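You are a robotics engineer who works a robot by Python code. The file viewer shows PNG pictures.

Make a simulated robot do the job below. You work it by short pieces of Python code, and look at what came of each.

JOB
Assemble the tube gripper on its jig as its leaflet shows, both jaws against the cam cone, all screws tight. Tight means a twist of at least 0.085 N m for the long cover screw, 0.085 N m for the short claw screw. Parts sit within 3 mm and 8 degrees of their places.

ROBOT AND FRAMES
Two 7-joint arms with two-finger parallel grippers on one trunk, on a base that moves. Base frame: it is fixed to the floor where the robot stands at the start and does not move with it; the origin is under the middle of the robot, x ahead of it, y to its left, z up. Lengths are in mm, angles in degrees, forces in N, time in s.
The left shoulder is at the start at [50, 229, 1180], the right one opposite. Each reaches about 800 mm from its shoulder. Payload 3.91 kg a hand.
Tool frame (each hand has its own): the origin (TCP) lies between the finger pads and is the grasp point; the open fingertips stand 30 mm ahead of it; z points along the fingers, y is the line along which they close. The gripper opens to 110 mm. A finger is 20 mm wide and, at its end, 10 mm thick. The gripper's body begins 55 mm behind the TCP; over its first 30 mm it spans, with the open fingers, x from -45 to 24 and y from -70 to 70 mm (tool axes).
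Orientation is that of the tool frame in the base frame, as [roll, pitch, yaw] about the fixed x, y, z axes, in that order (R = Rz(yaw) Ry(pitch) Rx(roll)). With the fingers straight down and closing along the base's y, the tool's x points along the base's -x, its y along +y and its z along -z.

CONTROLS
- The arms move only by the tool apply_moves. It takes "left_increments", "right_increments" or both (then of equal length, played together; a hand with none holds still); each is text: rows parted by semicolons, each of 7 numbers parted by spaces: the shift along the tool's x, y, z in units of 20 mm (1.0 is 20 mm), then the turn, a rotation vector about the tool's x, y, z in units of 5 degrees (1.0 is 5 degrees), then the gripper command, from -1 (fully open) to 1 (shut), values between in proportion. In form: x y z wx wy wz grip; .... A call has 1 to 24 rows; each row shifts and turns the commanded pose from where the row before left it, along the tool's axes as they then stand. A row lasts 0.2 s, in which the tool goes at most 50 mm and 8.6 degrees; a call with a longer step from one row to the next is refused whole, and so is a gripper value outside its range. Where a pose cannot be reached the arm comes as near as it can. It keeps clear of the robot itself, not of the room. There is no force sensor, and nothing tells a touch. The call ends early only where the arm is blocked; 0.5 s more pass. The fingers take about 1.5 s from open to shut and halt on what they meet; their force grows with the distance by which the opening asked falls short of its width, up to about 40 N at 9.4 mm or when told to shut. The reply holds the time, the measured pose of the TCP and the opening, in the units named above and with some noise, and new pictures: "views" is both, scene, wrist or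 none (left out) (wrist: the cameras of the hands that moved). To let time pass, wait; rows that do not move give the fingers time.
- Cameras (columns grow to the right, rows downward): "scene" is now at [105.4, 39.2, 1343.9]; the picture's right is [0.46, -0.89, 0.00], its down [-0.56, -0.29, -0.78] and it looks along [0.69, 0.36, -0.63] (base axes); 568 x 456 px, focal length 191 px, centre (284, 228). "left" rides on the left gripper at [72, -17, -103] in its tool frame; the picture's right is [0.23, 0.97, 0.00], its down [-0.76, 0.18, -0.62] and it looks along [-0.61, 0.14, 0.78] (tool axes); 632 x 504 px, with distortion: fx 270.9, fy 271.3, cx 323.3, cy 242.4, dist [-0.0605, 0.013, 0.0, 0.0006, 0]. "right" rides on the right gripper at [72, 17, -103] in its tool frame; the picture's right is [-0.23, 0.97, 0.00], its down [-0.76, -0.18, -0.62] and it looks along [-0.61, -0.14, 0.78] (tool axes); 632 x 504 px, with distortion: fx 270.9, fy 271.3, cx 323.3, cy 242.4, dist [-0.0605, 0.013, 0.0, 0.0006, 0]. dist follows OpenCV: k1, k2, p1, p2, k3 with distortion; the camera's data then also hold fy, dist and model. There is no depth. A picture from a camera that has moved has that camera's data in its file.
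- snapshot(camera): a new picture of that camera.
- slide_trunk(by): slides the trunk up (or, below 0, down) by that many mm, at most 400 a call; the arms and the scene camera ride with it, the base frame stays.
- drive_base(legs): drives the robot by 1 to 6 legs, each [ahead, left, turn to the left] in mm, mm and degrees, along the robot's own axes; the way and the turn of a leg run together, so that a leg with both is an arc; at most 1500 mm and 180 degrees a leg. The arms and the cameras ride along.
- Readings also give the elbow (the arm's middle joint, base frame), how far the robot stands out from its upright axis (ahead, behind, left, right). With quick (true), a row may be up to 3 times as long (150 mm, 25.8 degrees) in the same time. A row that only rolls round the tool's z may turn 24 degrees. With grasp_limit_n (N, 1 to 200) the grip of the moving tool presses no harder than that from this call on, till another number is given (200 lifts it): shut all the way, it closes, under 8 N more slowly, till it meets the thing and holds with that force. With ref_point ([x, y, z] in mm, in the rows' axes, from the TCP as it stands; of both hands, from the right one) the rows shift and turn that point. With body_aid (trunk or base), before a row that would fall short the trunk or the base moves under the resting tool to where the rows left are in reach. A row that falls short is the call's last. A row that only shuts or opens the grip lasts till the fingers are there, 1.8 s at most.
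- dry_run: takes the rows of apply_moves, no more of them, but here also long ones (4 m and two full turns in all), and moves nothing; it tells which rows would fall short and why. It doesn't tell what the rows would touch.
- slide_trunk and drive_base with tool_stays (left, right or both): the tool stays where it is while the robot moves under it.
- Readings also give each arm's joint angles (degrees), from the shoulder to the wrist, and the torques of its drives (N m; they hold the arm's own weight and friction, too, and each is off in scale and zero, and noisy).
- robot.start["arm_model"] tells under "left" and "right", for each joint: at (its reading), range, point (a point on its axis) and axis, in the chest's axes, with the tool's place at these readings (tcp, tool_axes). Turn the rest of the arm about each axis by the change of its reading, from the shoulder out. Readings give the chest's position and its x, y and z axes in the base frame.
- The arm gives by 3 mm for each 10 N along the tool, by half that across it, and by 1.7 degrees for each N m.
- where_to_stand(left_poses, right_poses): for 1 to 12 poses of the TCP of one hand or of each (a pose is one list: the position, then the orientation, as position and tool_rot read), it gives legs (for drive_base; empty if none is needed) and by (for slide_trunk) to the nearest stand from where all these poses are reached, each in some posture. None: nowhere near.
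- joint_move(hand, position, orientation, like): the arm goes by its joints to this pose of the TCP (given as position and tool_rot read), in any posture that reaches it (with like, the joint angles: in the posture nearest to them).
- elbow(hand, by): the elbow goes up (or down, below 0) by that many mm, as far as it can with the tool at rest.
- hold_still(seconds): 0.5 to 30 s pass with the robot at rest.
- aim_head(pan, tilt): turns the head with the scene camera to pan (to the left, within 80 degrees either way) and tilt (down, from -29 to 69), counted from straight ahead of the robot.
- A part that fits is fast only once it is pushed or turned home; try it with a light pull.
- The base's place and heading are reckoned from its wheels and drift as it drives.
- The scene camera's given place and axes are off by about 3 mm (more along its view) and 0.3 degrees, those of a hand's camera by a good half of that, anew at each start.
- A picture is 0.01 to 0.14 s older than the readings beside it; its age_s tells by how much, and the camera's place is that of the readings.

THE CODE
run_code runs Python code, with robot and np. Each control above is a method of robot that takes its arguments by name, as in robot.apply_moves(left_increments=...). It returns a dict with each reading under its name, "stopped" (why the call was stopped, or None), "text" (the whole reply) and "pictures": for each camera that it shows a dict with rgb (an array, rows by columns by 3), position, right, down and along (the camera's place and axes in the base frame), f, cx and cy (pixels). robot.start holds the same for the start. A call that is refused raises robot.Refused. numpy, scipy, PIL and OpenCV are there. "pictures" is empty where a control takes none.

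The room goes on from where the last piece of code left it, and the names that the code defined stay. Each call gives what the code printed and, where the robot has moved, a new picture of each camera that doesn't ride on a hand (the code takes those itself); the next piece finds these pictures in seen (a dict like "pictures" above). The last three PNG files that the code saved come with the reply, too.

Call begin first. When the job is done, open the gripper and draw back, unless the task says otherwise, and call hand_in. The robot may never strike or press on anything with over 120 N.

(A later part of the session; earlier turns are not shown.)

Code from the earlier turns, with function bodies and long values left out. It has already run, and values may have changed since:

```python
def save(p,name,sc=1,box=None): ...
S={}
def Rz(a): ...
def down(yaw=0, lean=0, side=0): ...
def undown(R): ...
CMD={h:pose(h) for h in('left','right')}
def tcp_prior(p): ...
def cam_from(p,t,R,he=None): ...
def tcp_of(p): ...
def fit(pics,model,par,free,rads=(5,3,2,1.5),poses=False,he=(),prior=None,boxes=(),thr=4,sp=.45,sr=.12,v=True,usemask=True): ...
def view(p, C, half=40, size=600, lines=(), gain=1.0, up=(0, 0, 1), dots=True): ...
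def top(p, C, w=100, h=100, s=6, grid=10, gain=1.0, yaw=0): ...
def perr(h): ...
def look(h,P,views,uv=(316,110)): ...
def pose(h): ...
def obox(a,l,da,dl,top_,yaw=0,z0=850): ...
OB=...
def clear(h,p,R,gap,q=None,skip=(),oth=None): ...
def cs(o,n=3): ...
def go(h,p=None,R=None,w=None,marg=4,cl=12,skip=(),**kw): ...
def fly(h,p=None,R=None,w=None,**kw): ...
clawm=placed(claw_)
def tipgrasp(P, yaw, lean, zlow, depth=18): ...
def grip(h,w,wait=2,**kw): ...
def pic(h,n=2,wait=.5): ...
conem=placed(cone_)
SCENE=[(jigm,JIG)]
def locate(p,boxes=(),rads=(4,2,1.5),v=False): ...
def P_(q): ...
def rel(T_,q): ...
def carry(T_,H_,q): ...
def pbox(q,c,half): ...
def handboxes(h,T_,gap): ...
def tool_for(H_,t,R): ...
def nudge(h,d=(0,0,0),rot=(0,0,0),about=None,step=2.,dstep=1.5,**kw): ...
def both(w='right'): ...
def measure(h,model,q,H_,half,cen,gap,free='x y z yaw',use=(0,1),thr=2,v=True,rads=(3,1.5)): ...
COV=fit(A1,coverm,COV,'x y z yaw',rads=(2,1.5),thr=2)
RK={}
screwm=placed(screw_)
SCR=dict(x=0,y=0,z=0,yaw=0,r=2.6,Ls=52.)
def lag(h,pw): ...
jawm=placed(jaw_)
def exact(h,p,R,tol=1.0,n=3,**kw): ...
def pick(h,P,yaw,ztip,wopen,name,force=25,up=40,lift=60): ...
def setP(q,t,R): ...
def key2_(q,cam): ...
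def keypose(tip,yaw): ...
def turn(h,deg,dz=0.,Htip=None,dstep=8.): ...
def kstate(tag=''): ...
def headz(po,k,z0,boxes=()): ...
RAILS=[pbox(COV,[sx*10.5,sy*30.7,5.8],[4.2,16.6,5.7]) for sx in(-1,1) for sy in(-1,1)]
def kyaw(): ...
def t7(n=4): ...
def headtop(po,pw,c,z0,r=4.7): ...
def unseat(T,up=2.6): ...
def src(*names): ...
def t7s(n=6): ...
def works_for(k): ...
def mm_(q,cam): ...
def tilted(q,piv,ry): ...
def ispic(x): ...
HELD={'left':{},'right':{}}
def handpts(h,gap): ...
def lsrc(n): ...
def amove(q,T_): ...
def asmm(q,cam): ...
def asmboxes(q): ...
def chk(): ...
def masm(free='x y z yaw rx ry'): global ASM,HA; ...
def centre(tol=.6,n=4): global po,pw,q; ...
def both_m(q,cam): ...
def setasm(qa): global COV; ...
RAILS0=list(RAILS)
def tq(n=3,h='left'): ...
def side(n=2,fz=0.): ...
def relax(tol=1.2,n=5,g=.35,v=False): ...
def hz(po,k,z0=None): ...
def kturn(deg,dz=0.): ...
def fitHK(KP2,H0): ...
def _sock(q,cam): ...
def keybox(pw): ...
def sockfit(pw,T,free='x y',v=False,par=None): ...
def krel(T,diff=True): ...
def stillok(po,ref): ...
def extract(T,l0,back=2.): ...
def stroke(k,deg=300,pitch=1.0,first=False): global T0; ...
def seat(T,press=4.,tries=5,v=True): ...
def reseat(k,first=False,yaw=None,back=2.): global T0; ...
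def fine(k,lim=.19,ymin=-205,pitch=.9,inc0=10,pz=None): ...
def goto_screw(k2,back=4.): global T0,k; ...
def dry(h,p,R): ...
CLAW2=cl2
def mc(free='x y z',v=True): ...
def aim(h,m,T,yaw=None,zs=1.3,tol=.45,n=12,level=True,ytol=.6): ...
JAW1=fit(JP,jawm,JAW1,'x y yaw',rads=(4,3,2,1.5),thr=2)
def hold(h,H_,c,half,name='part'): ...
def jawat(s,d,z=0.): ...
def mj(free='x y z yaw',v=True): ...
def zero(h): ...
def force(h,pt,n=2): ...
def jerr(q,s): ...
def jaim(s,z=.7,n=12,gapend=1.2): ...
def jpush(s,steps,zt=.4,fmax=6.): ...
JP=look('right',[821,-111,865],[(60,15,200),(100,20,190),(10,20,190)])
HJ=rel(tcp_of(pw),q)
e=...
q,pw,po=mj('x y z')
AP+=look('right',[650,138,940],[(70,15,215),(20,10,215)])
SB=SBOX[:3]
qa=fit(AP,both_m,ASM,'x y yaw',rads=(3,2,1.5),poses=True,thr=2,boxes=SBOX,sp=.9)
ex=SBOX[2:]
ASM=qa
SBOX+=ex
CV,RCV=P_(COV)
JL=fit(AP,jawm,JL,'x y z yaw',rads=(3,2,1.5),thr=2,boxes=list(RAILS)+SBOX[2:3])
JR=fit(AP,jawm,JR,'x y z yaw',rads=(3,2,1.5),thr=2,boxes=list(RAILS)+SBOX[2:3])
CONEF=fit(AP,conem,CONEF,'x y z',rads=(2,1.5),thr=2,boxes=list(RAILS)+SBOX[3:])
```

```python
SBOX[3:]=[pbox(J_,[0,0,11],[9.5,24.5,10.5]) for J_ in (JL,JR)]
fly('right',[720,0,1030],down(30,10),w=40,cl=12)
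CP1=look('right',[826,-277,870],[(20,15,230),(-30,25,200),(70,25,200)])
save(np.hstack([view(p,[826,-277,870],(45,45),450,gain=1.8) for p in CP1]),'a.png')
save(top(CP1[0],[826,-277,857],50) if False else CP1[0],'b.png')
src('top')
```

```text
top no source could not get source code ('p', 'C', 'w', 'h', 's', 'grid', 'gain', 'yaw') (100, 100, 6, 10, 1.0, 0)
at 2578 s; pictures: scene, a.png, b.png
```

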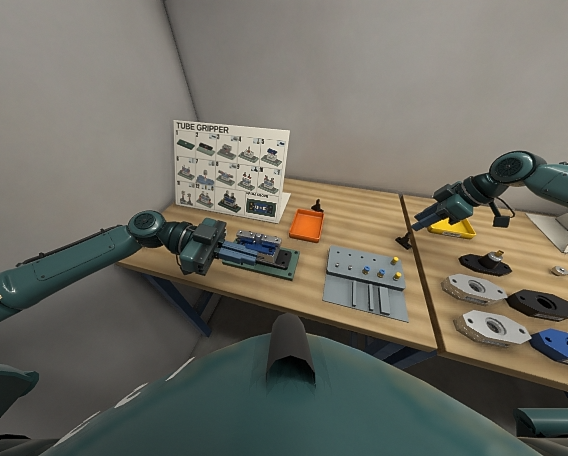

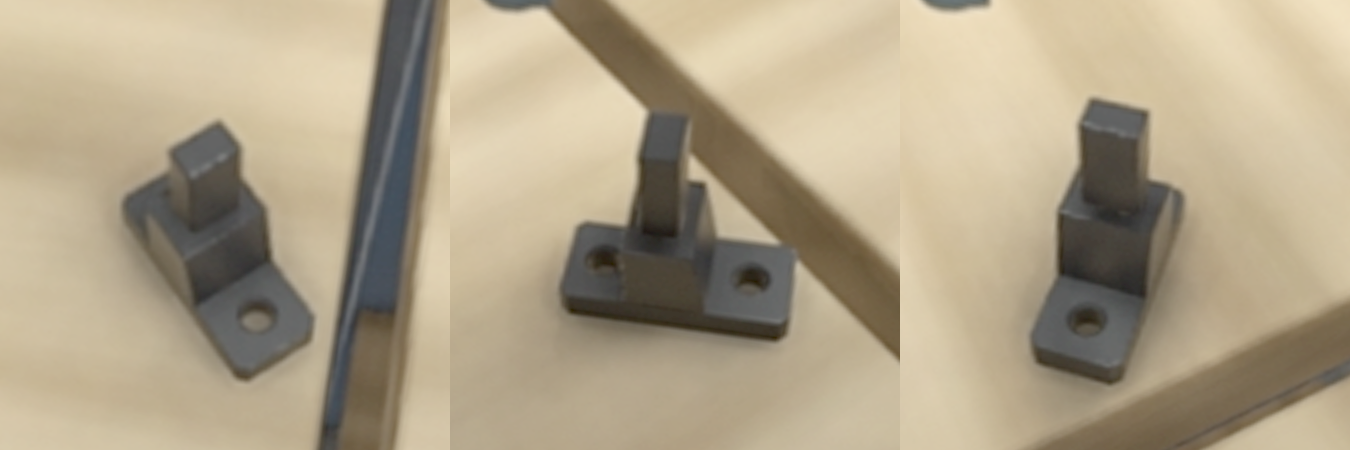

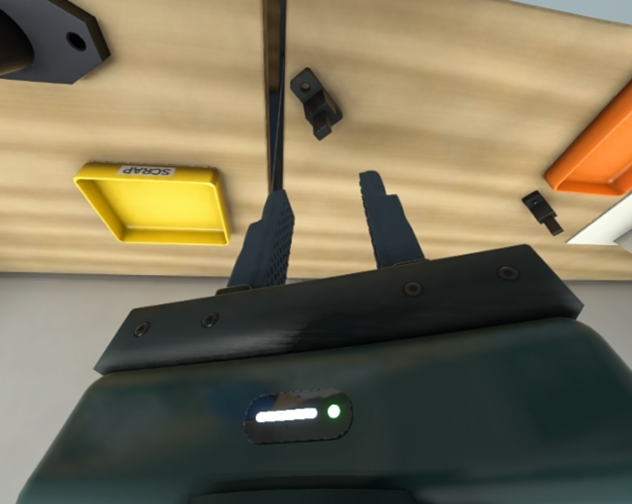

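```python
best=[]
for y0 in (-40,-30):
    c1=fit(CP1,clawm,dict(CLAW2,x=826.,y=-277.,yaw=float(y0)),'x y yaw',rads=(6,4,3,2,1.5),thr=2); best.append(c1)
c1=fit(CP1,clawm,c1,'x y yaw h1 h2 rh py my L',rads=(2,1.5),thr=2,poses=True)
save(np.hstack([view(p,P_(c1)[0]+[0,0,22],(35,35),500,gain=1.8,lines=clawm(c1,p['position'])) for p in CP1]),'a.png')
```

```text
x=823.59(0.06) y=-275.91(0.06) yaw=-45.44(0.30) | n [107, 115, 100] med px [0.63 0.77 0.36]
x=824.50(0.08) y=-276.15(0.07) yaw=-32.42(0.37) | n [92, 82, 82] med px [0.62 0.63 0.71]
x=824.35(0.32) y=-276.18(0.32) yaw=-34.03(0.42) h1=17.57(0.38) h2=15.02(0.26) rh=4.12(0.16) py=3.31(0.17) my=4.29(0.18) L=48.27(0.26) | n [91, 86, 81] med px [0.58 0.51 0.56]
at 2578 s; pictures: a.png
```

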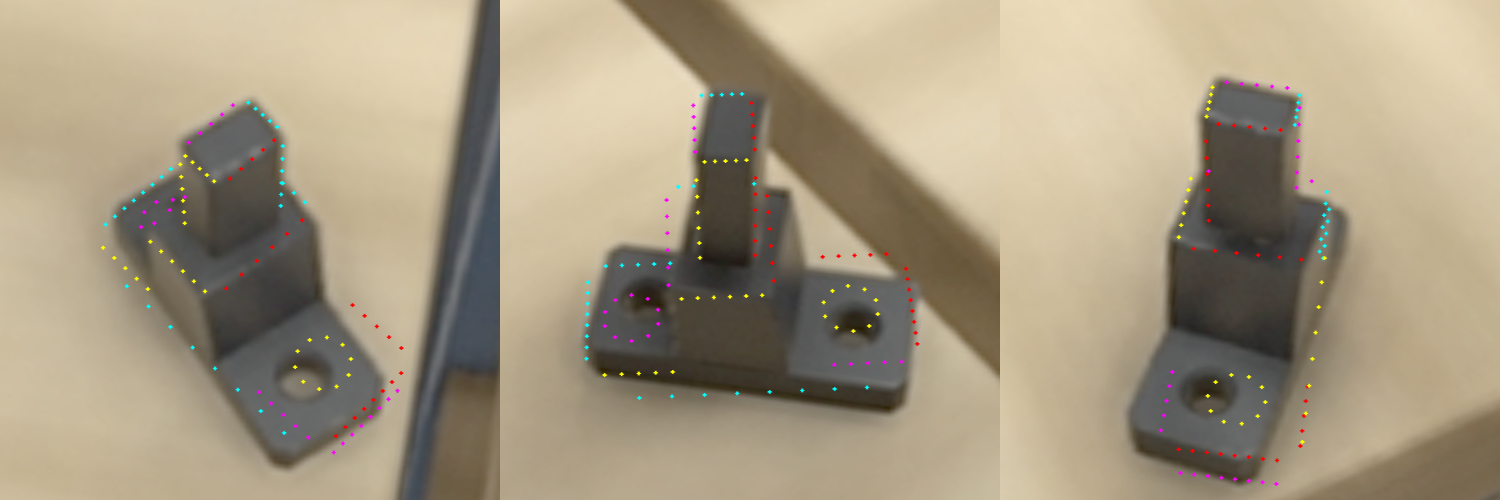

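```python
for p in CP1: cam_from(p,*tcp_prior(p))
c1=fit(CP1,clawm,best[0],'x y yaw',rads=(3,2,1.5),thr=2,poses=True)
c1b=fit(CP1,clawm,c1,'x y yaw h1 h2 rh py my L W hb H hm',rads=(2,1.5),thr=2,poses=True)
save(np.hstack([view(p,P_(c1b)[0]+[0,0,22],(35,35),500,gain=1.8,lines=clawm(c1b,p['position'])) for p in CP1]),'a.png')
```

```text
x=823.62(0.30) y=-275.99(0.30) yaw=-46.02(0.23) | n [107, 115, 100] med px [0.19 0.27 0.19]
x=823.64(0.32) y=-275.90(0.31) yaw=-45.92(0.23) h1=16.70(0.27) h2=15.54(0.19) rh=3.56(0.12) py=2.97(0.14) my=2.89(0.18) L=47.63(0.19) W=19.53(0.13) hb=7.02(0.22) H=48.03(0.24) hm=25.54(0.29) | n [107, 114, 100] med px [0.17 0.17 0.16]
at 2578 s; pictures: a.png
```

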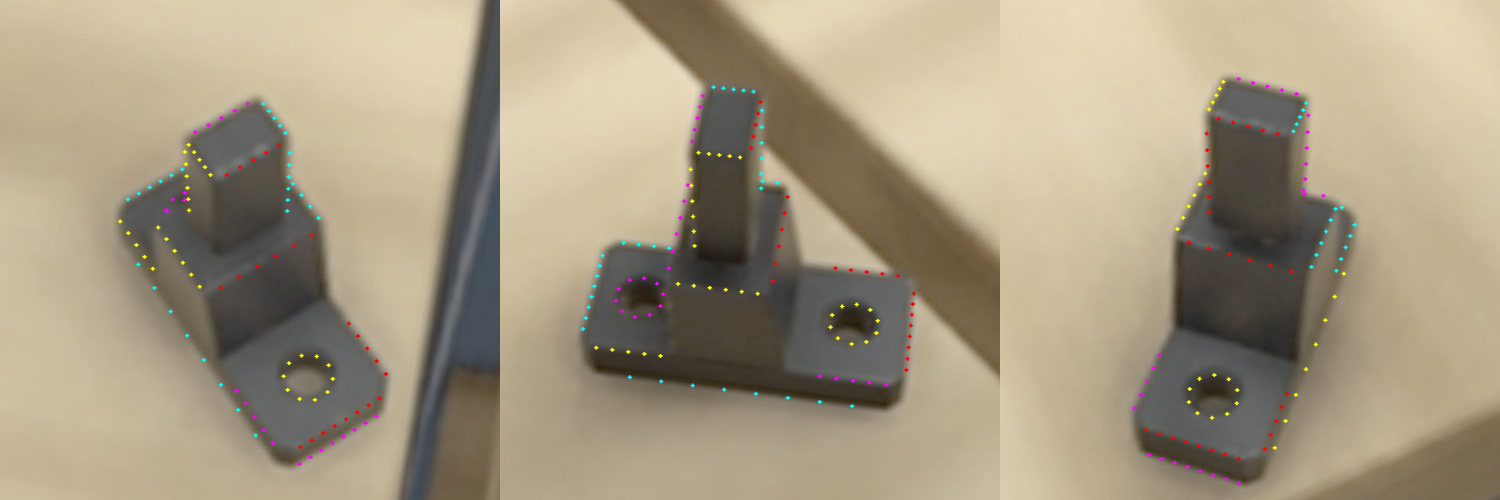

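```python
jj=fit(JP,jawm,dict(JAW1,x=818.92,y=-108.11,z=850.,yaw=150.34),'x y yaw hy dy dr dh rh L',rads=(2,1.5),thr=2,poses=True)
CLAW=dict(c1b); OB['claw1']=obox(c1['x'],c1['y'],20,48,898,c1['yaw'])
pj,Rj=P_(c1); gp=pj+Rj@[0,2.5,0]
fly('right',[815,-280,975],down(44,5),w=38,cl=12)
pb=pick('right',(gp[0]+.4,gp[1]),c1['yaw']+90,850+8,38,'claw1',force=200,up=45,lift=60); del OB['claw1']
qj=fit([pb],clawm,CLAW,'x y yaw',rads=(3,2,1.5),thr=2,boxes=handboxes('right',tcp_of(pb),19.5)[:2]); HW=rel(tcp_of(pb),qj); print(HW[0])
pc_=pic('right'); qq=carry(tcp_of(pc_),HW,CLAW)
save(view(pc_,P_(qq)[0]+[0,0,20],(35,35),550,gain=1.7,lines=clawm(qq,pc_['position'])),'a.png')
```

```text
x=818.95(0.30) y=-108.17(0.30) yaw=150.21(0.21) hy=15.16(0.15) dy=15.87(0.22) dr=2.68(0.17) dh=5.42(0.63) rh=3.26(0.10) L=49.30(0.15) | n [80, 100, 100] med px [0.13 0.2  0.26]
gap 19.1 tcp [ 824.08 -272.93  888.65]
x=822.64(0.09) y=-273.93(0.10) yaw=-45.69(0.49) | n [56] med px [0.23]
[ 1.86  0.18 38.64]
at 2592 s; pictures: scene, a.png
```

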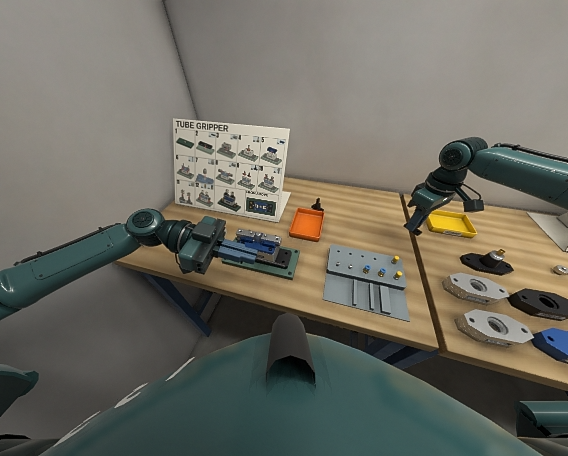

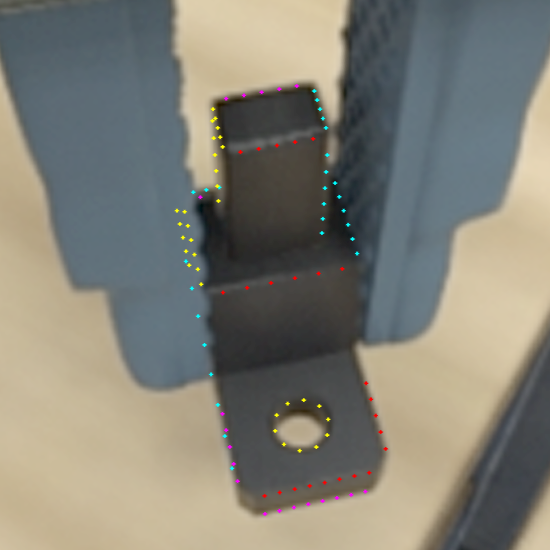

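```python
JAW1.update(dy=15.87,dh=6.5); JL.update(dy=15.87,dh=6.5,z=929.75); JR.update(dy=15.87,dh=6.5,z=929.75)
hold('right',HW,[0,0,24],[9.8,23.8,24])
SCENE+= [(jawm,JL),(jawm,JR)]
TW=P_(JR)[0]+P_(JR)[1]@[0,.2,21.6]
t_,R_=tool_for(HW,TW+[0,0,16],Rz(JR['yaw']))
fly('right',[780,-200,1020],down(60),cl=12); fly('right',t_+[15,-60,25],R_,cl=12); fly('right',t_+[0,0,8],R_,cl=6,step=12); fly('right',t_,R_,cl=4,step=4)
def mw(free='x y z yaw',v=True): return measure('right',clawm,CLAW,HW,[9.8,23.8,3.4],[0,0,3.4],19.5,free=free,v=v)
q,pw,po=mw('x y z yaw rx ry'); print(rel(tcp_of(pw),q)[0],P_(q)[0]-TW)
save(np.hstack([view(p,TW+[0,0,20],(40,40),700,gain=1.5,lines=clawm(q,p['position'])+jawm(JR,p['position'])) for p in (pw,po)]),'a.png')
```

```text
x 650.37 y 100.97 z 968.29 yaw -0.48 rx -0.23 ry -0.12 | fit-carried [-0.  -0.2  0.4] | tcp-cmd [ 0.6 -2.   0.6]
[ 2.04  0.2  38.26] [ 0.49 -3.01 16.94]
at 2602 s; pictures: scene, a.png
```

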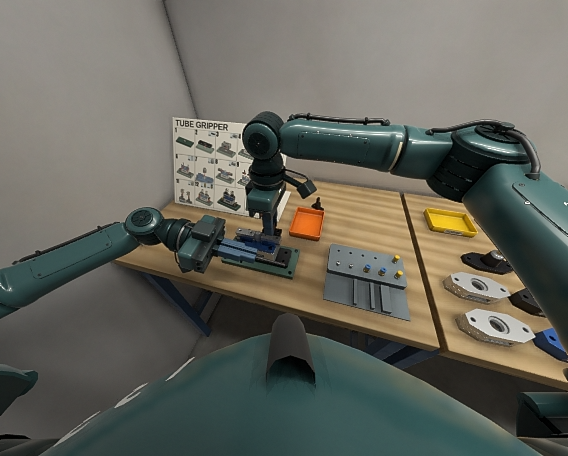

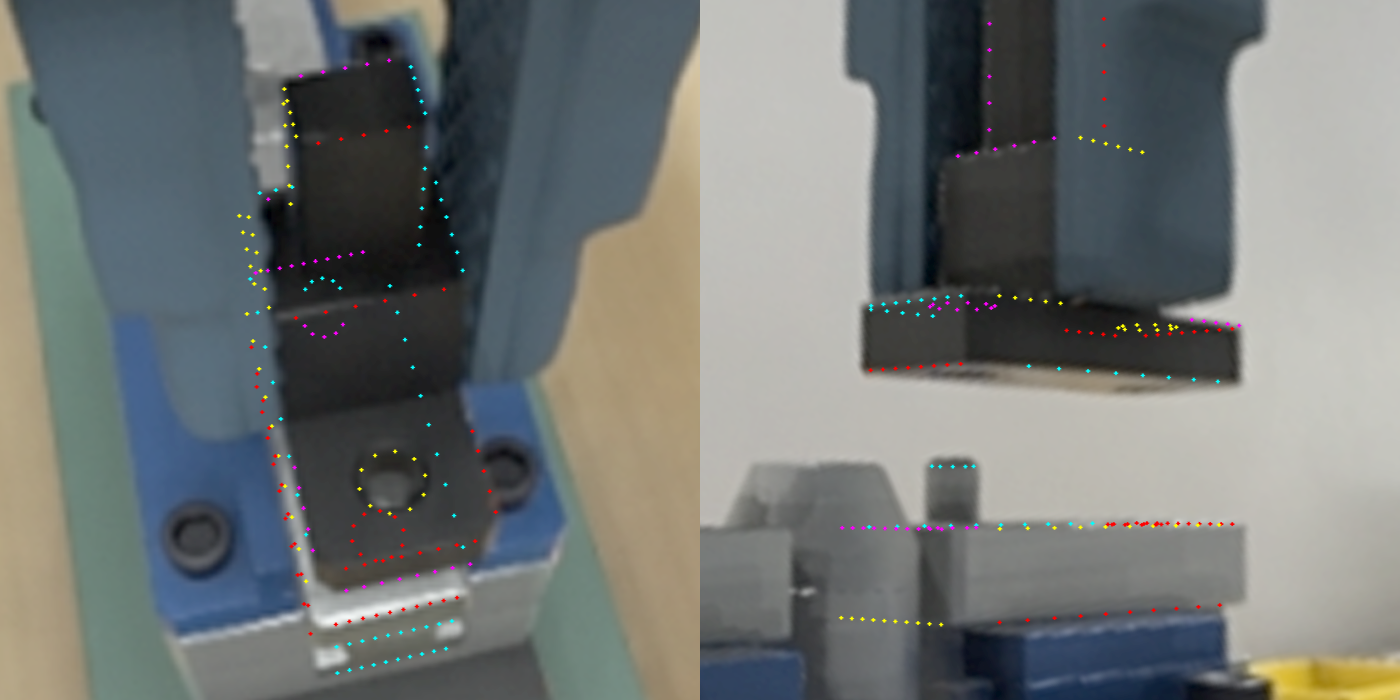

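```python
HW=rel(tcp_of(pw),q)
def setclaw(TW,yaw):
    q,pw,po=aim('right',lambda:mw('x y z',False),TW+[0,0,7.2],yaw,zs=1.2); l0=lag('right',pw); ims=[view(po,TW+[0,0,5],(28,20),350,gain=1.5)]
    for d in (2.5,2.5,2.5,2.5,2):
        nudge('right',[0,0,-d],step=1); q,pw,po=mw('x y z',False); dl=lag('right',pw)-l0; print((P_(q)[0]-TW).round(2),'yaw %.1f lag %.1f'%(q['yaw'],dl)); ims.append(view(po,TW+[0,0,5],(28,20),350,gain=1.5))
        if dl>2.2: break
    save(np.hstack(ims[-4:]),'a.png'); save(view(pw,TW+[0,0,10],(30,30),600,gain=1.8),'b.png'); return q,pw,po,dl
q,pw,po,dl=setclaw(TW,JR['yaw'])
```

```text
aim [ 0.6 -2.9  9.7] y-0.4 [ 1.4 -1.9  3. ] y0.2 [-0.1 -0.   1.4] y0.2
[0.23 0.27 6.97] yaw 0.1 lag 0.1
[-0.06 -0.34  4.26] yaw -0.0 lag 0.4
[ 0.06 -0.41  2.87] yaw 0.0 lag 1.2
[0.21 0.06 1.13] yaw 0.1 lag 2.5
at 2610 s; pictures: scene, a.png, b.png
```

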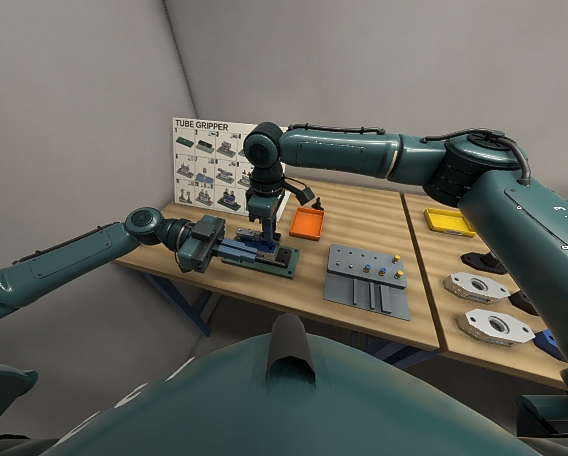

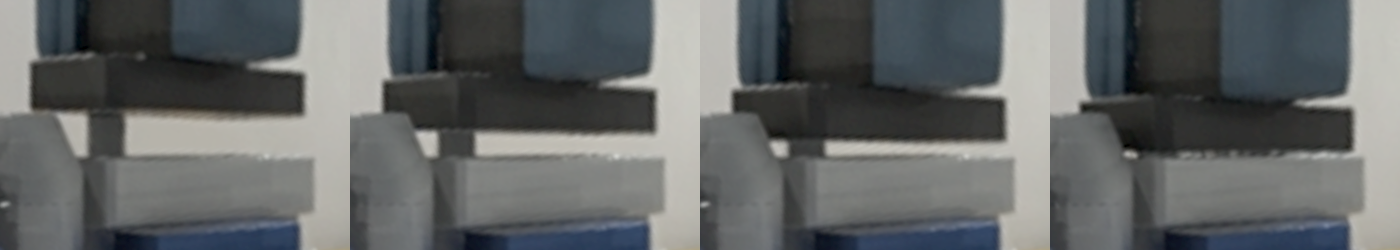

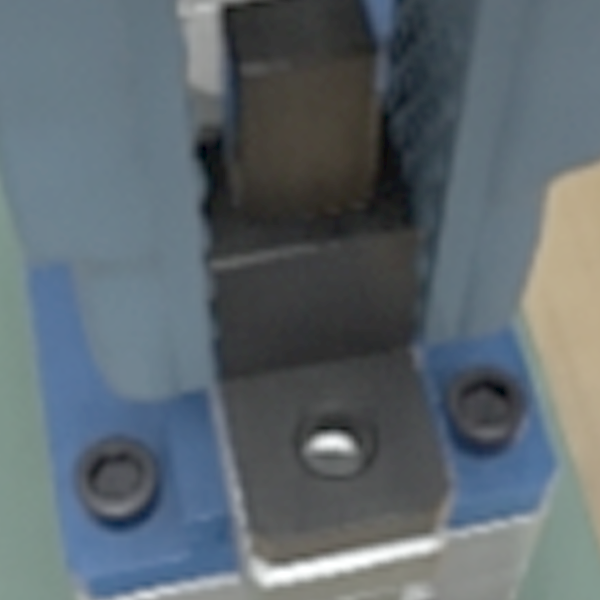

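```python
def finishclaw(TW,s,dl):
    nudge('right',[0,0,-2],step=1); q,pw,po=mw('x y z',False); print((P_(q)[0]-TW).round(2),lag('right',pw)); im=[view(po,TW+[0,0,5],(28,20),450,gain=1.5)]
    nudge('right',[0,0,max(0,lag('right',pw)-1.2)],step=1.5); grip('right',25); grip('right',30); HELD['right'].clear()
    pw,po=both('right'); t=tcp_of(locate(pw))[0]
    d=np.array([TW[0]-t[0],TW[1]+s*8-t[1],TW[2]-5+30-t[2]]); nudge('right',[d[0],d[1],0],step=3); nudge('right',[0,0,d[2]],step=2)
    grip('right',23); g=grip('right',0,grasp_limit_n=12); print('gap',g); pw,po=both('right'); im.append(view(locate(po),TW+[0,0,5],(28,20),450,gain=1.5))
    grip('right',24,grasp_limit_n=200); grip('right',32); nudge('right',[0,0,30],step=4); nudge('right',[0,0,32],step=8)
    pw,po=both('right'); locate(pw); locate(po)
    W=fit([pw,po],clawm,setP(CLAW,TW,jawat(s,0)[1]),'x y z yaw',rads=(3,2,1.5),thr=2); im.append(view(po,TW+[0,0,5],(28,20),450,gain=1.5))
    save(np.hstack(im),'a.png'); save(view(pw,TW+[0,0,10],(30,30),600,gain=1.8),'b.png'); return W
WR=finishclaw(TW,-1,dl); print(P_(WR)[0]-TW)
OB['clawR']=obox(650,104,20,50,959); OB['postR']=obox(650,107,20,18,1000)
```

```text
[ 0.28 -0.12  0.66] 3.0293065416295804
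gap 20.0
x=649.42(0.07) y=103.98(0.09) z=952.07(0.06) yaw=0.97(0.44) | n [102, 104] med px [0.3  0.45]
[-0.46 -0.    0.72]
at 2626 s; pictures: scene, a.png, b.png
```

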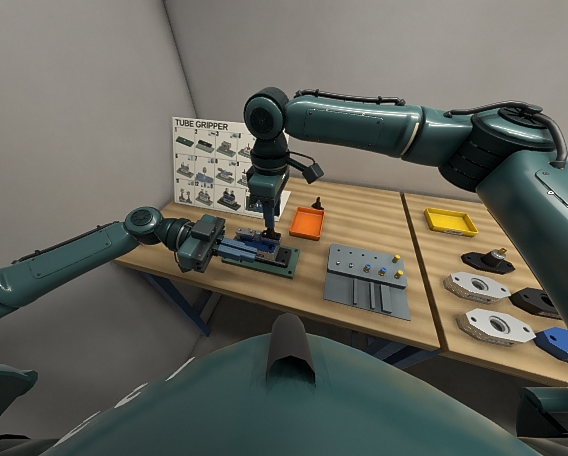

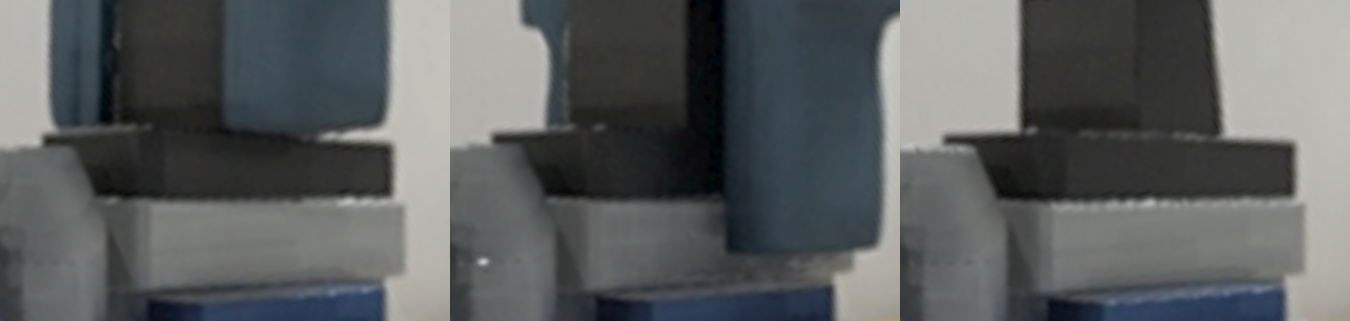

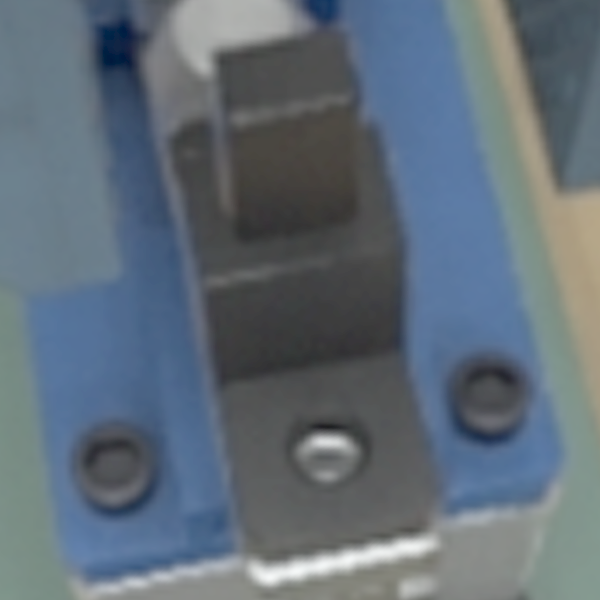

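```python
fly('right',[720,0,1060],down(80,10),cl=12,w=40)
CP=look('right',[919,14,870],[(60,25,215),(40,28,190)])
CLAW2=fit(CP,clawm,dict(CLAW,x=CLAW2['x'],y=CLAW2['y'],yaw=CLAW2['yaw']),'x y yaw',rads=(4,3,2,1.5),thr=2)
pj,Rj=P_(CLAW2); gp=pj+Rj@[0,2.5,0]; pg,Rg=tipgrasp(gp,CLAW2['yaw']+90,25,850+5,depth=18); print(pg)
fly('right',pg-55*Rg[:,2]+[0,0,15],Rg,w=38,cl=10); fly('right',pg-25*Rg[:,2]+[0,0,5],Rg,cl=5,skip=('claw2',),step=8)
pw=pic('right'); q=fit([pw],clawm,CLAW2,'x y yaw',rads=(3,2,1.5),thr=2,boxes=handboxes('right',tcp_of(pw),38)[:2]); print(rel(tcp_of(pw),q)[0],S['right_joint angles'])
print(cs(clear('right',pg,Rg,38,None,('claw2',))))
save(view(pw,P_(q)[0]+[0,0,20],(45,45),550,gain=1.7,lines=clawm(q,pw['position'])),'a.png')
```

```text
x=919.17(0.09) y=14.95(0.09) yaw=-31.36(0.41) | n [93, 99] med px [0.65 0.62]
[916.52  10.59 886.42]
x=919.78(0.08) y=15.00(0.10) yaw=-29.77(0.33) | n [98] med px [0.24]
[12.34  0.47 64.17] [78.4, 21.1, -82.9, 51.4, 85.8, -61.1, -14.9]
fing-tray 4, fing-table 5, body-claw2 37
at 2636 s; pictures: scene, a.png
```

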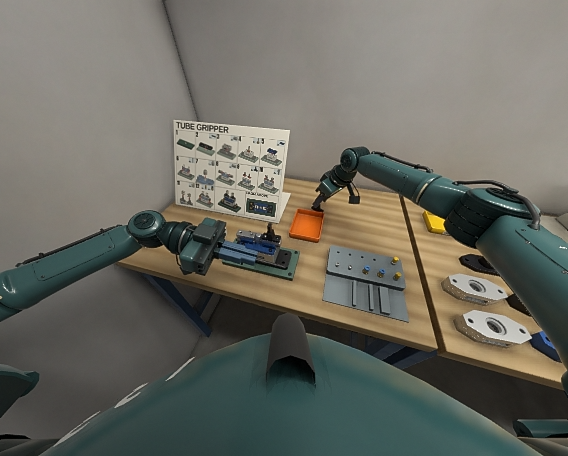

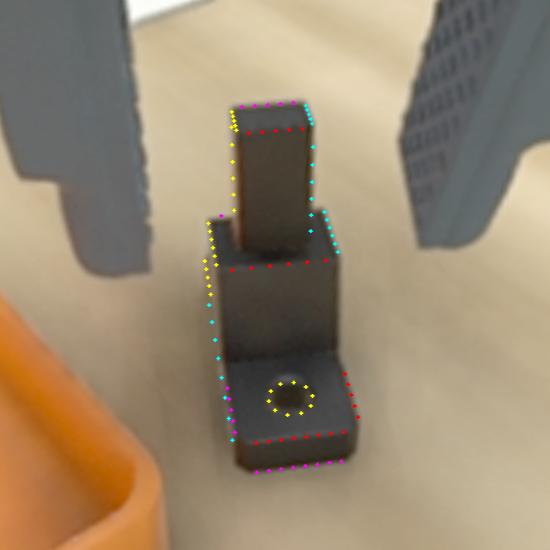

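```python
CLAW2=q; pj,Rj=P_(CLAW2); gp=pj+Rj@[0,2.5,0]; pg,Rg=tipgrasp(gp,CLAW2['yaw']+90,25,850+6,depth=18)
grip('right',30)
off=tcp_of(pw)[0]-CMD['right'][0]; print(off)
go('right',pg-off*.7,Rg,step=3,cl=3,skip=('claw2','table'))
g=grip('right',0,grasp_limit_n=200); pb=pic('right'); print('gap',g)
qj=fit([pb],clawm,CLAW2,'x y yaw',rads=(3,2,1.5),thr=2,boxes=handboxes('right',tcp_of(pb),19.5)[:2]); HW=rel(tcp_of(pb),qj); print(HW[0])
nudge('right',[0,0,12],step=3); nudge('right',[-5,-8,35],step=8); del OB['claw2']; hold('right',HW,[0,0,24],[9.8,23.8,24])
t_,R_=tool_for(HW,[815,-110,850],Rz(-75)); print(undown(R_))
fly('right',t_+[0,0,45],R_,cl=10); print(S['right_joint angles'])
exact('right',t_+[0,0,8],R_,step=6,cl=4,skip=('table',)); nudge('right',[0,0,-9.5],step=1.5); print(perr('right'))
grip('right',25); grip('right',38); HELD['right'].clear(); nudge('right',-40*R_[:,2]+[0,0,15],step=6)
pw=pic('right'); CLAW2=fit([pw],clawm,dict(CLAW,x=815.,y=-110.,yaw=-75.),'x y yaw',rads=(4,3,2,1.5),thr=2)
OB['claw2']=obox(CLAW2['x'],CLAW2['y'],20,48,898,CLAW2['yaw'])
save(view(pw,P_(CLAW2)[0]+[0,0,20],(45,45),550,gain=1.7,lines=clawm(CLAW2,pw['position'])),'a.png')
```

```text
[-0.2  -0.07 -0.59]
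gap 19.8
x=918.48(0.11) y=15.18(0.10) yaw=-29.63(0.44) | n [61] med px [0.27]
[11.82  0.33 36.68]
[14.77 24.92 -0.21]
[80.8, 47.5, -89.4, 101.2, 61.5, -71.9, 58.9]
(array([-0.46,  0.34,  2.35]), array([-0.3 , -0.26, -0.02]))
x=813.17(0.09) y=-110.03(0.07) yaw=-75.27(0.38) | n [101] med px [0.2]
at 2656 s; pictures: scene, a.png
```

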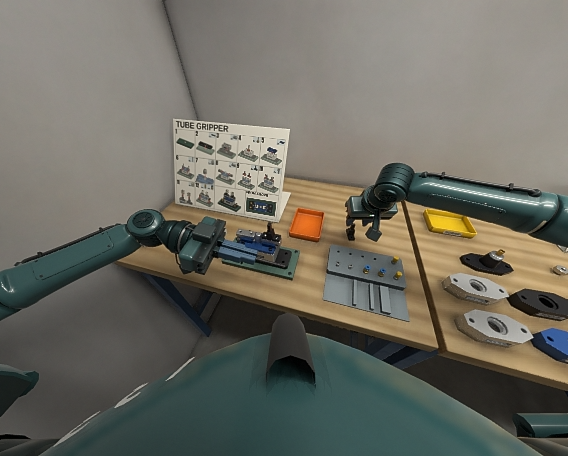

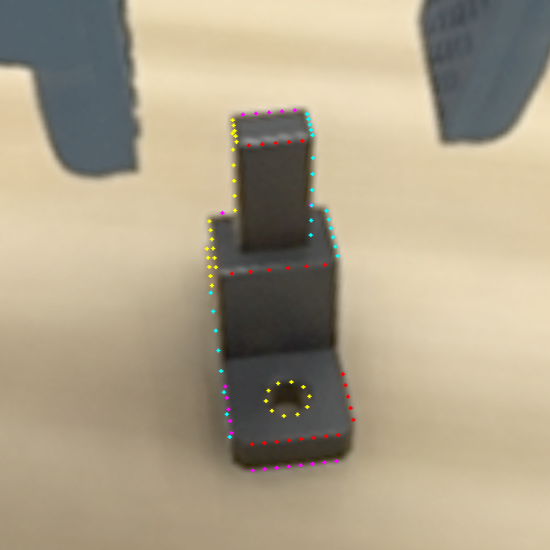

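```python
fly('right',[810,-110,975],down(20,5),cl=10); fly('right',[812,-110,975],down(110,0),cl=10); fly('right',[812,-110,960],down(194.7,0),cl=10); print(S['right_joint angles'])
pw=pic('right'); CLAW2=fit([pw],clawm,CLAW2,'x y yaw',rads=(4,3,2,1.5),thr=2)
pj,Rj=P_(CLAW2); gp=pj+Rj@[0,2.5,0]
pb=pick('right',(gp[0]+.4,gp[1]),CLAW2['yaw']+270,850+8,36,'claw2',force=200,up=45,lift=60); del OB['claw2']
qj=fit([pb],clawm,CLAW,'x y yaw',rads=(3,2,1.5),thr=2,boxes=handboxes('right',tcp_of(pb),19.5)[:2]) if False else fit([pb],clawm,CLAW2,'x y yaw',rads=(3,2,1.5),thr=2,boxes=handboxes('right',tcp_of(pb),19.5)[:2])
HW=rel(tcp_of(pb),qj); print(HW[0]); hold('right',HW,[0,0,24],[9.8,23.8,24])
fly('left',[548,205,1000],down(-84,76),cl=15); print(S['left_joint angles'])
WR['z']=951.8; SCENE.append((clawm,WR)); SBOX+= [pbox(WR,[0,0,3.4],[9.6,23.6,3.3]),pbox(WR,[0,3,16],[9.6,7,9]),pbox(WR,[0,3,36],[5.4,3.5,11.5])]
TWL=P_(JL)[0]+P_(JL)[1]@[0,.2,22.0]
t_,R_=tool_for(HW,TWL+[0,0,16],Rz(JL['yaw']))
fly('right',[790,-70,1040],down(110),cl=12); fly('right',[735,120,1050],R_,cl=12); fly('right',t_+[25,0,25],R_,cl=10); fly('right',t_+[0,0,8],R_,cl=6,step=12); fly('right',t_,R_,cl=4,step=4)
q,pw,po=mw('x y z yaw rx ry'); print(rel(tcp_of(pw),q)[0],P_(q)[0]-TWL)
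JLn=fit([pw,po],jawm,JL,'x y',rads=(2,1.5),thr=2,boxes=list(RAILS)+[pbox(q,[0,0,3.4],[9.8,23.8,3.4]),pbox(q,[0,3,16],[9.8,7,9])]+handboxes('right',tcp_of(pw),19.5)[:2]); print(JL['x'],JL['y'])
save(np.hstack([view(p,TWL+[0,0,20],(40,40),700,gain=1.5,lines=clawm(q,p['position'])+jawm(JL,p['position'])) for p in (pw,po)]),'a.png')
```

```text
[87.6, 37.9, -89.5, 80.4, 88.2, -88.7, -136.6]
x=813.79(0.09) y=-110.45(0.08) yaw=-75.19(0.37) | n [110] med px [0.23]
gap 19.2 tcp [ 816.59 -109.57  888.27]
x=813.34(0.10) y=-110.89(0.23) yaw=-74.74(0.80) | n [46] med px [0.19]
[-3.3   0.46 38.29]
[39.1, 64.8, -51.0, 108.0, 144.1, -63.5, -85.6]
x 651.55 y 171.28 z 966.84 yaw 179.10 rx 1.22 ry 0.74 | fit-carried [ 0.2 -0.2  0.2] | tcp-cmd [ 1.3 -2.  -0.6]
[-3.09  0.23 38.12] [ 1.86 -3.01 15.09]
x=649.49(0.23) y=174.53(0.10) | n [31, 92] med px [0.32 0.33]
649.6976678741559 174.48638128339692
at 2686 s; pictures: scene, a.png
```

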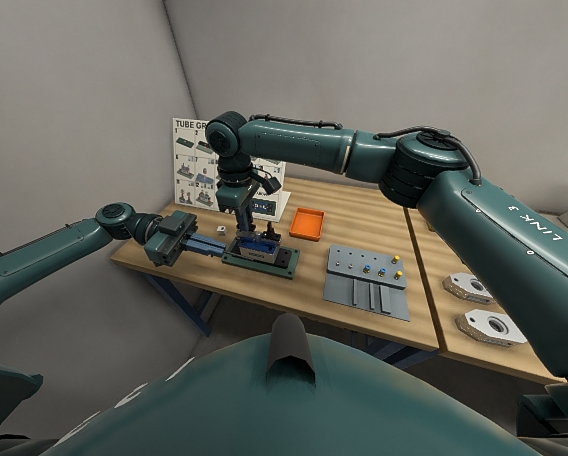

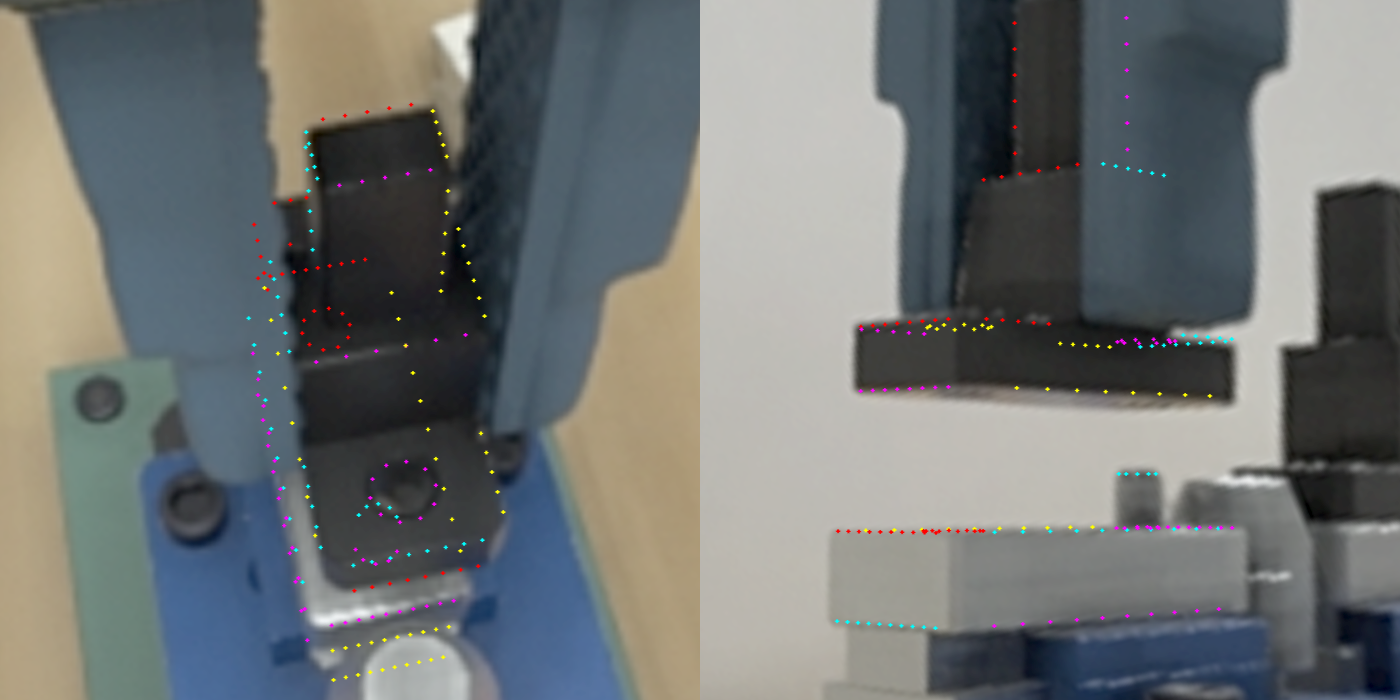

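```python
q,pw,po=mw('x y z'); HW=rel(tcp_of(pw),q); print(HW[0])
q,pw,po,dl=setclaw(TWL,JL['yaw'])
```

```text
x 651.28 y 171.58 z 966.56 yaw 179.72 rx 0.29 ry 0.51 | fit-carried [-0.   0.  -0.1] | tcp-cmd [ 1.3 -2.  -0.6]
[-3.31  0.51 38.36]
aim [ 1.6 -2.7  7.6] y0.2 [ 1.  -0.   4.2] y0.1 [ 0.1 -0.4  2.8] y0.1 [ 0.3 -0.7  1.4] y-0.4 [-1.   0.3  1.1] y0.1 [-0.   3.4  0.6] y0.1 [ 0.5 -1.1  1.4] y0.2 [ 1.  -1.8  1.3] y-0.4 [-0.4  0.8  0.3] y0.1 [ 0.5 -0.6  1.6] y0.1 [ 0.5 -0.5  1.3] y-0.4 [0.1 0.1 0.7] y0.1
[-0.76 -0.1   5.79] yaw 179.8 lag 0.0
[-0.8  -0.32  1.21] yaw 179.7 lag -2.3
[-0.8   0.01  0.4 ] yaw 179.7 lag -1.0
[-0.79  0.08  0.32] yaw 179.6 lag 1.6
[-0.71 -0.04  0.27] yaw 179.7 lag 3.7
at 2705 s; pictures: scene, a.png, b.png
```

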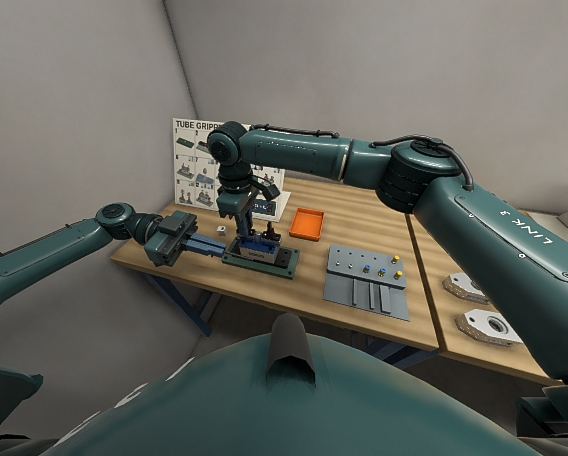

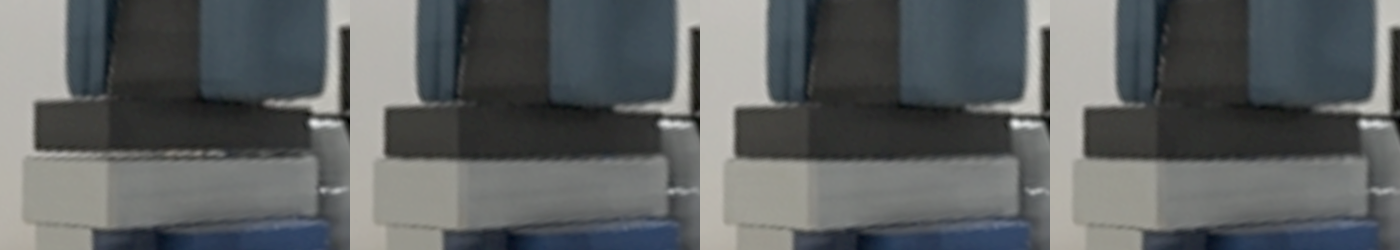

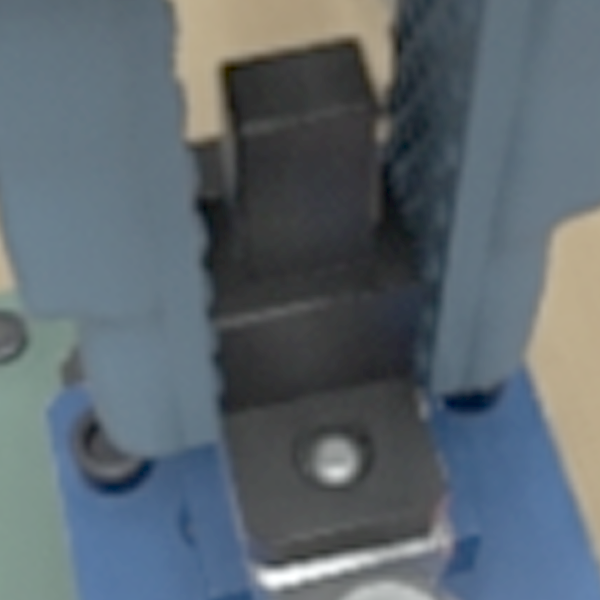

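```python
nudge('right',[0,0,2],step=1)
WL=finishclaw(TWL,1,dl); print(P_(WL)[0]-TWL)
OB['clawL']=obox(650,174,20,50,959); OB['postL']=obox(650,171,20,18,1000)
print(RK); print({k_:round(float(v),2) for k_,v in SCR.items()})
f=screwm; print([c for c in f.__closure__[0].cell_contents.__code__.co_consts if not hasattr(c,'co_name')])
```

```text
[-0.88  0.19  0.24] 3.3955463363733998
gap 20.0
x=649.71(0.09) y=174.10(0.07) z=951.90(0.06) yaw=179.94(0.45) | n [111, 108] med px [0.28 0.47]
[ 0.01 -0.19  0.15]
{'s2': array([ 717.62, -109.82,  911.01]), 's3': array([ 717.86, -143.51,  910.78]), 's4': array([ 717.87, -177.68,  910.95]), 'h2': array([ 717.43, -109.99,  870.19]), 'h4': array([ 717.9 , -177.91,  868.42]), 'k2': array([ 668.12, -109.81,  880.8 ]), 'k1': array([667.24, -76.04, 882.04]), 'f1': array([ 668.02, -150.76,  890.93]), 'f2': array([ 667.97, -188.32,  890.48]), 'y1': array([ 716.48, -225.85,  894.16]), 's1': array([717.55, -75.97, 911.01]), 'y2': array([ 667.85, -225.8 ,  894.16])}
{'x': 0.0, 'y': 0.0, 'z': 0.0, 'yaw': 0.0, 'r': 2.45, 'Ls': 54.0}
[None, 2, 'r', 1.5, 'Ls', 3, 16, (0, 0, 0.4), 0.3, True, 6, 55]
at 2721 s; pictures: scene, a.png, b.png
```

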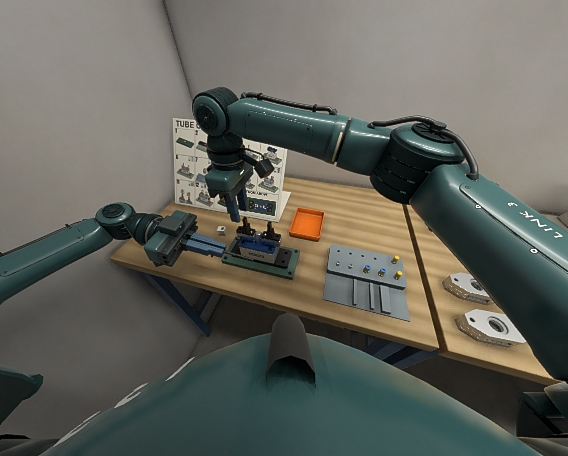

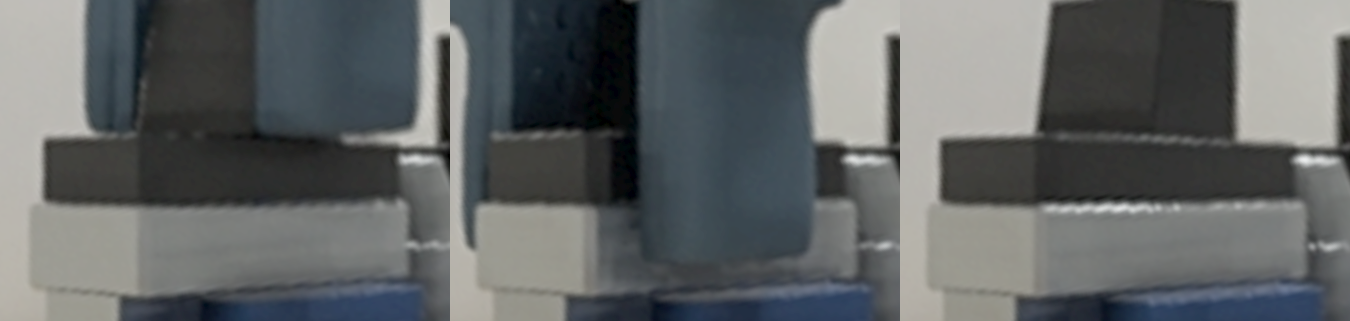

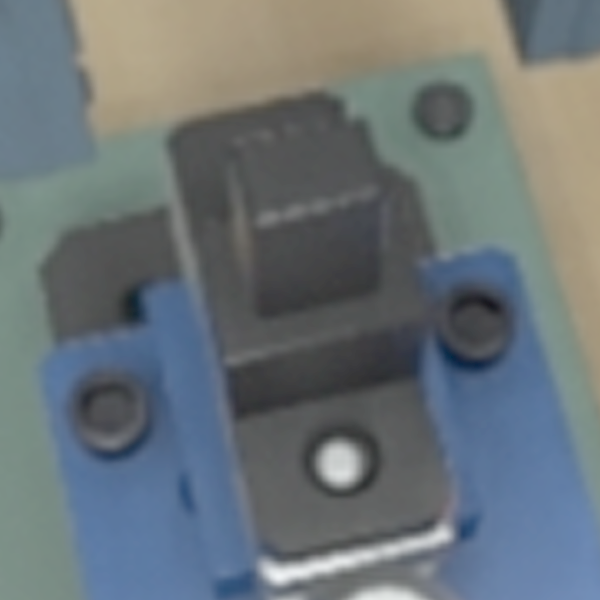

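```python
WL['z']=951.8; SCENE.append((clawm,WL)); SBOX+= [pbox(WL,[0,0,3.4],[9.6,23.6,3.3]),pbox(WL,[0,3,16],[9.6,7,9]),pbox(WL,[0,3,36],[5.4,3.5,11.5])]
fly('right',[720,150,1060],down(90),cl=12,w=40); fly('right',[720,-20,1050],down(70,10),cl=12)
RP=look('right',[668,-93,876],[(90,15,175),(40,35,175),(0,20,175)])
save(np.hstack([view(p,[668,-93,876],(30,25),520,gain=1.2) for p in RP]),'a.png')
RP2=look('right',[680,-195,880],[(0,30,185),(60,35,185),(90,20,190)])
save(np.hstack([view(p,[680,-195,880],(55,45),520,gain=1.2) for p in RP2]),'b.png')
```

```text
0 30 near joint limit: [ 71.  70. -79. 140.  50. -88.  86.]
at 2740 s; pictures: scene, a.png, b.png
```

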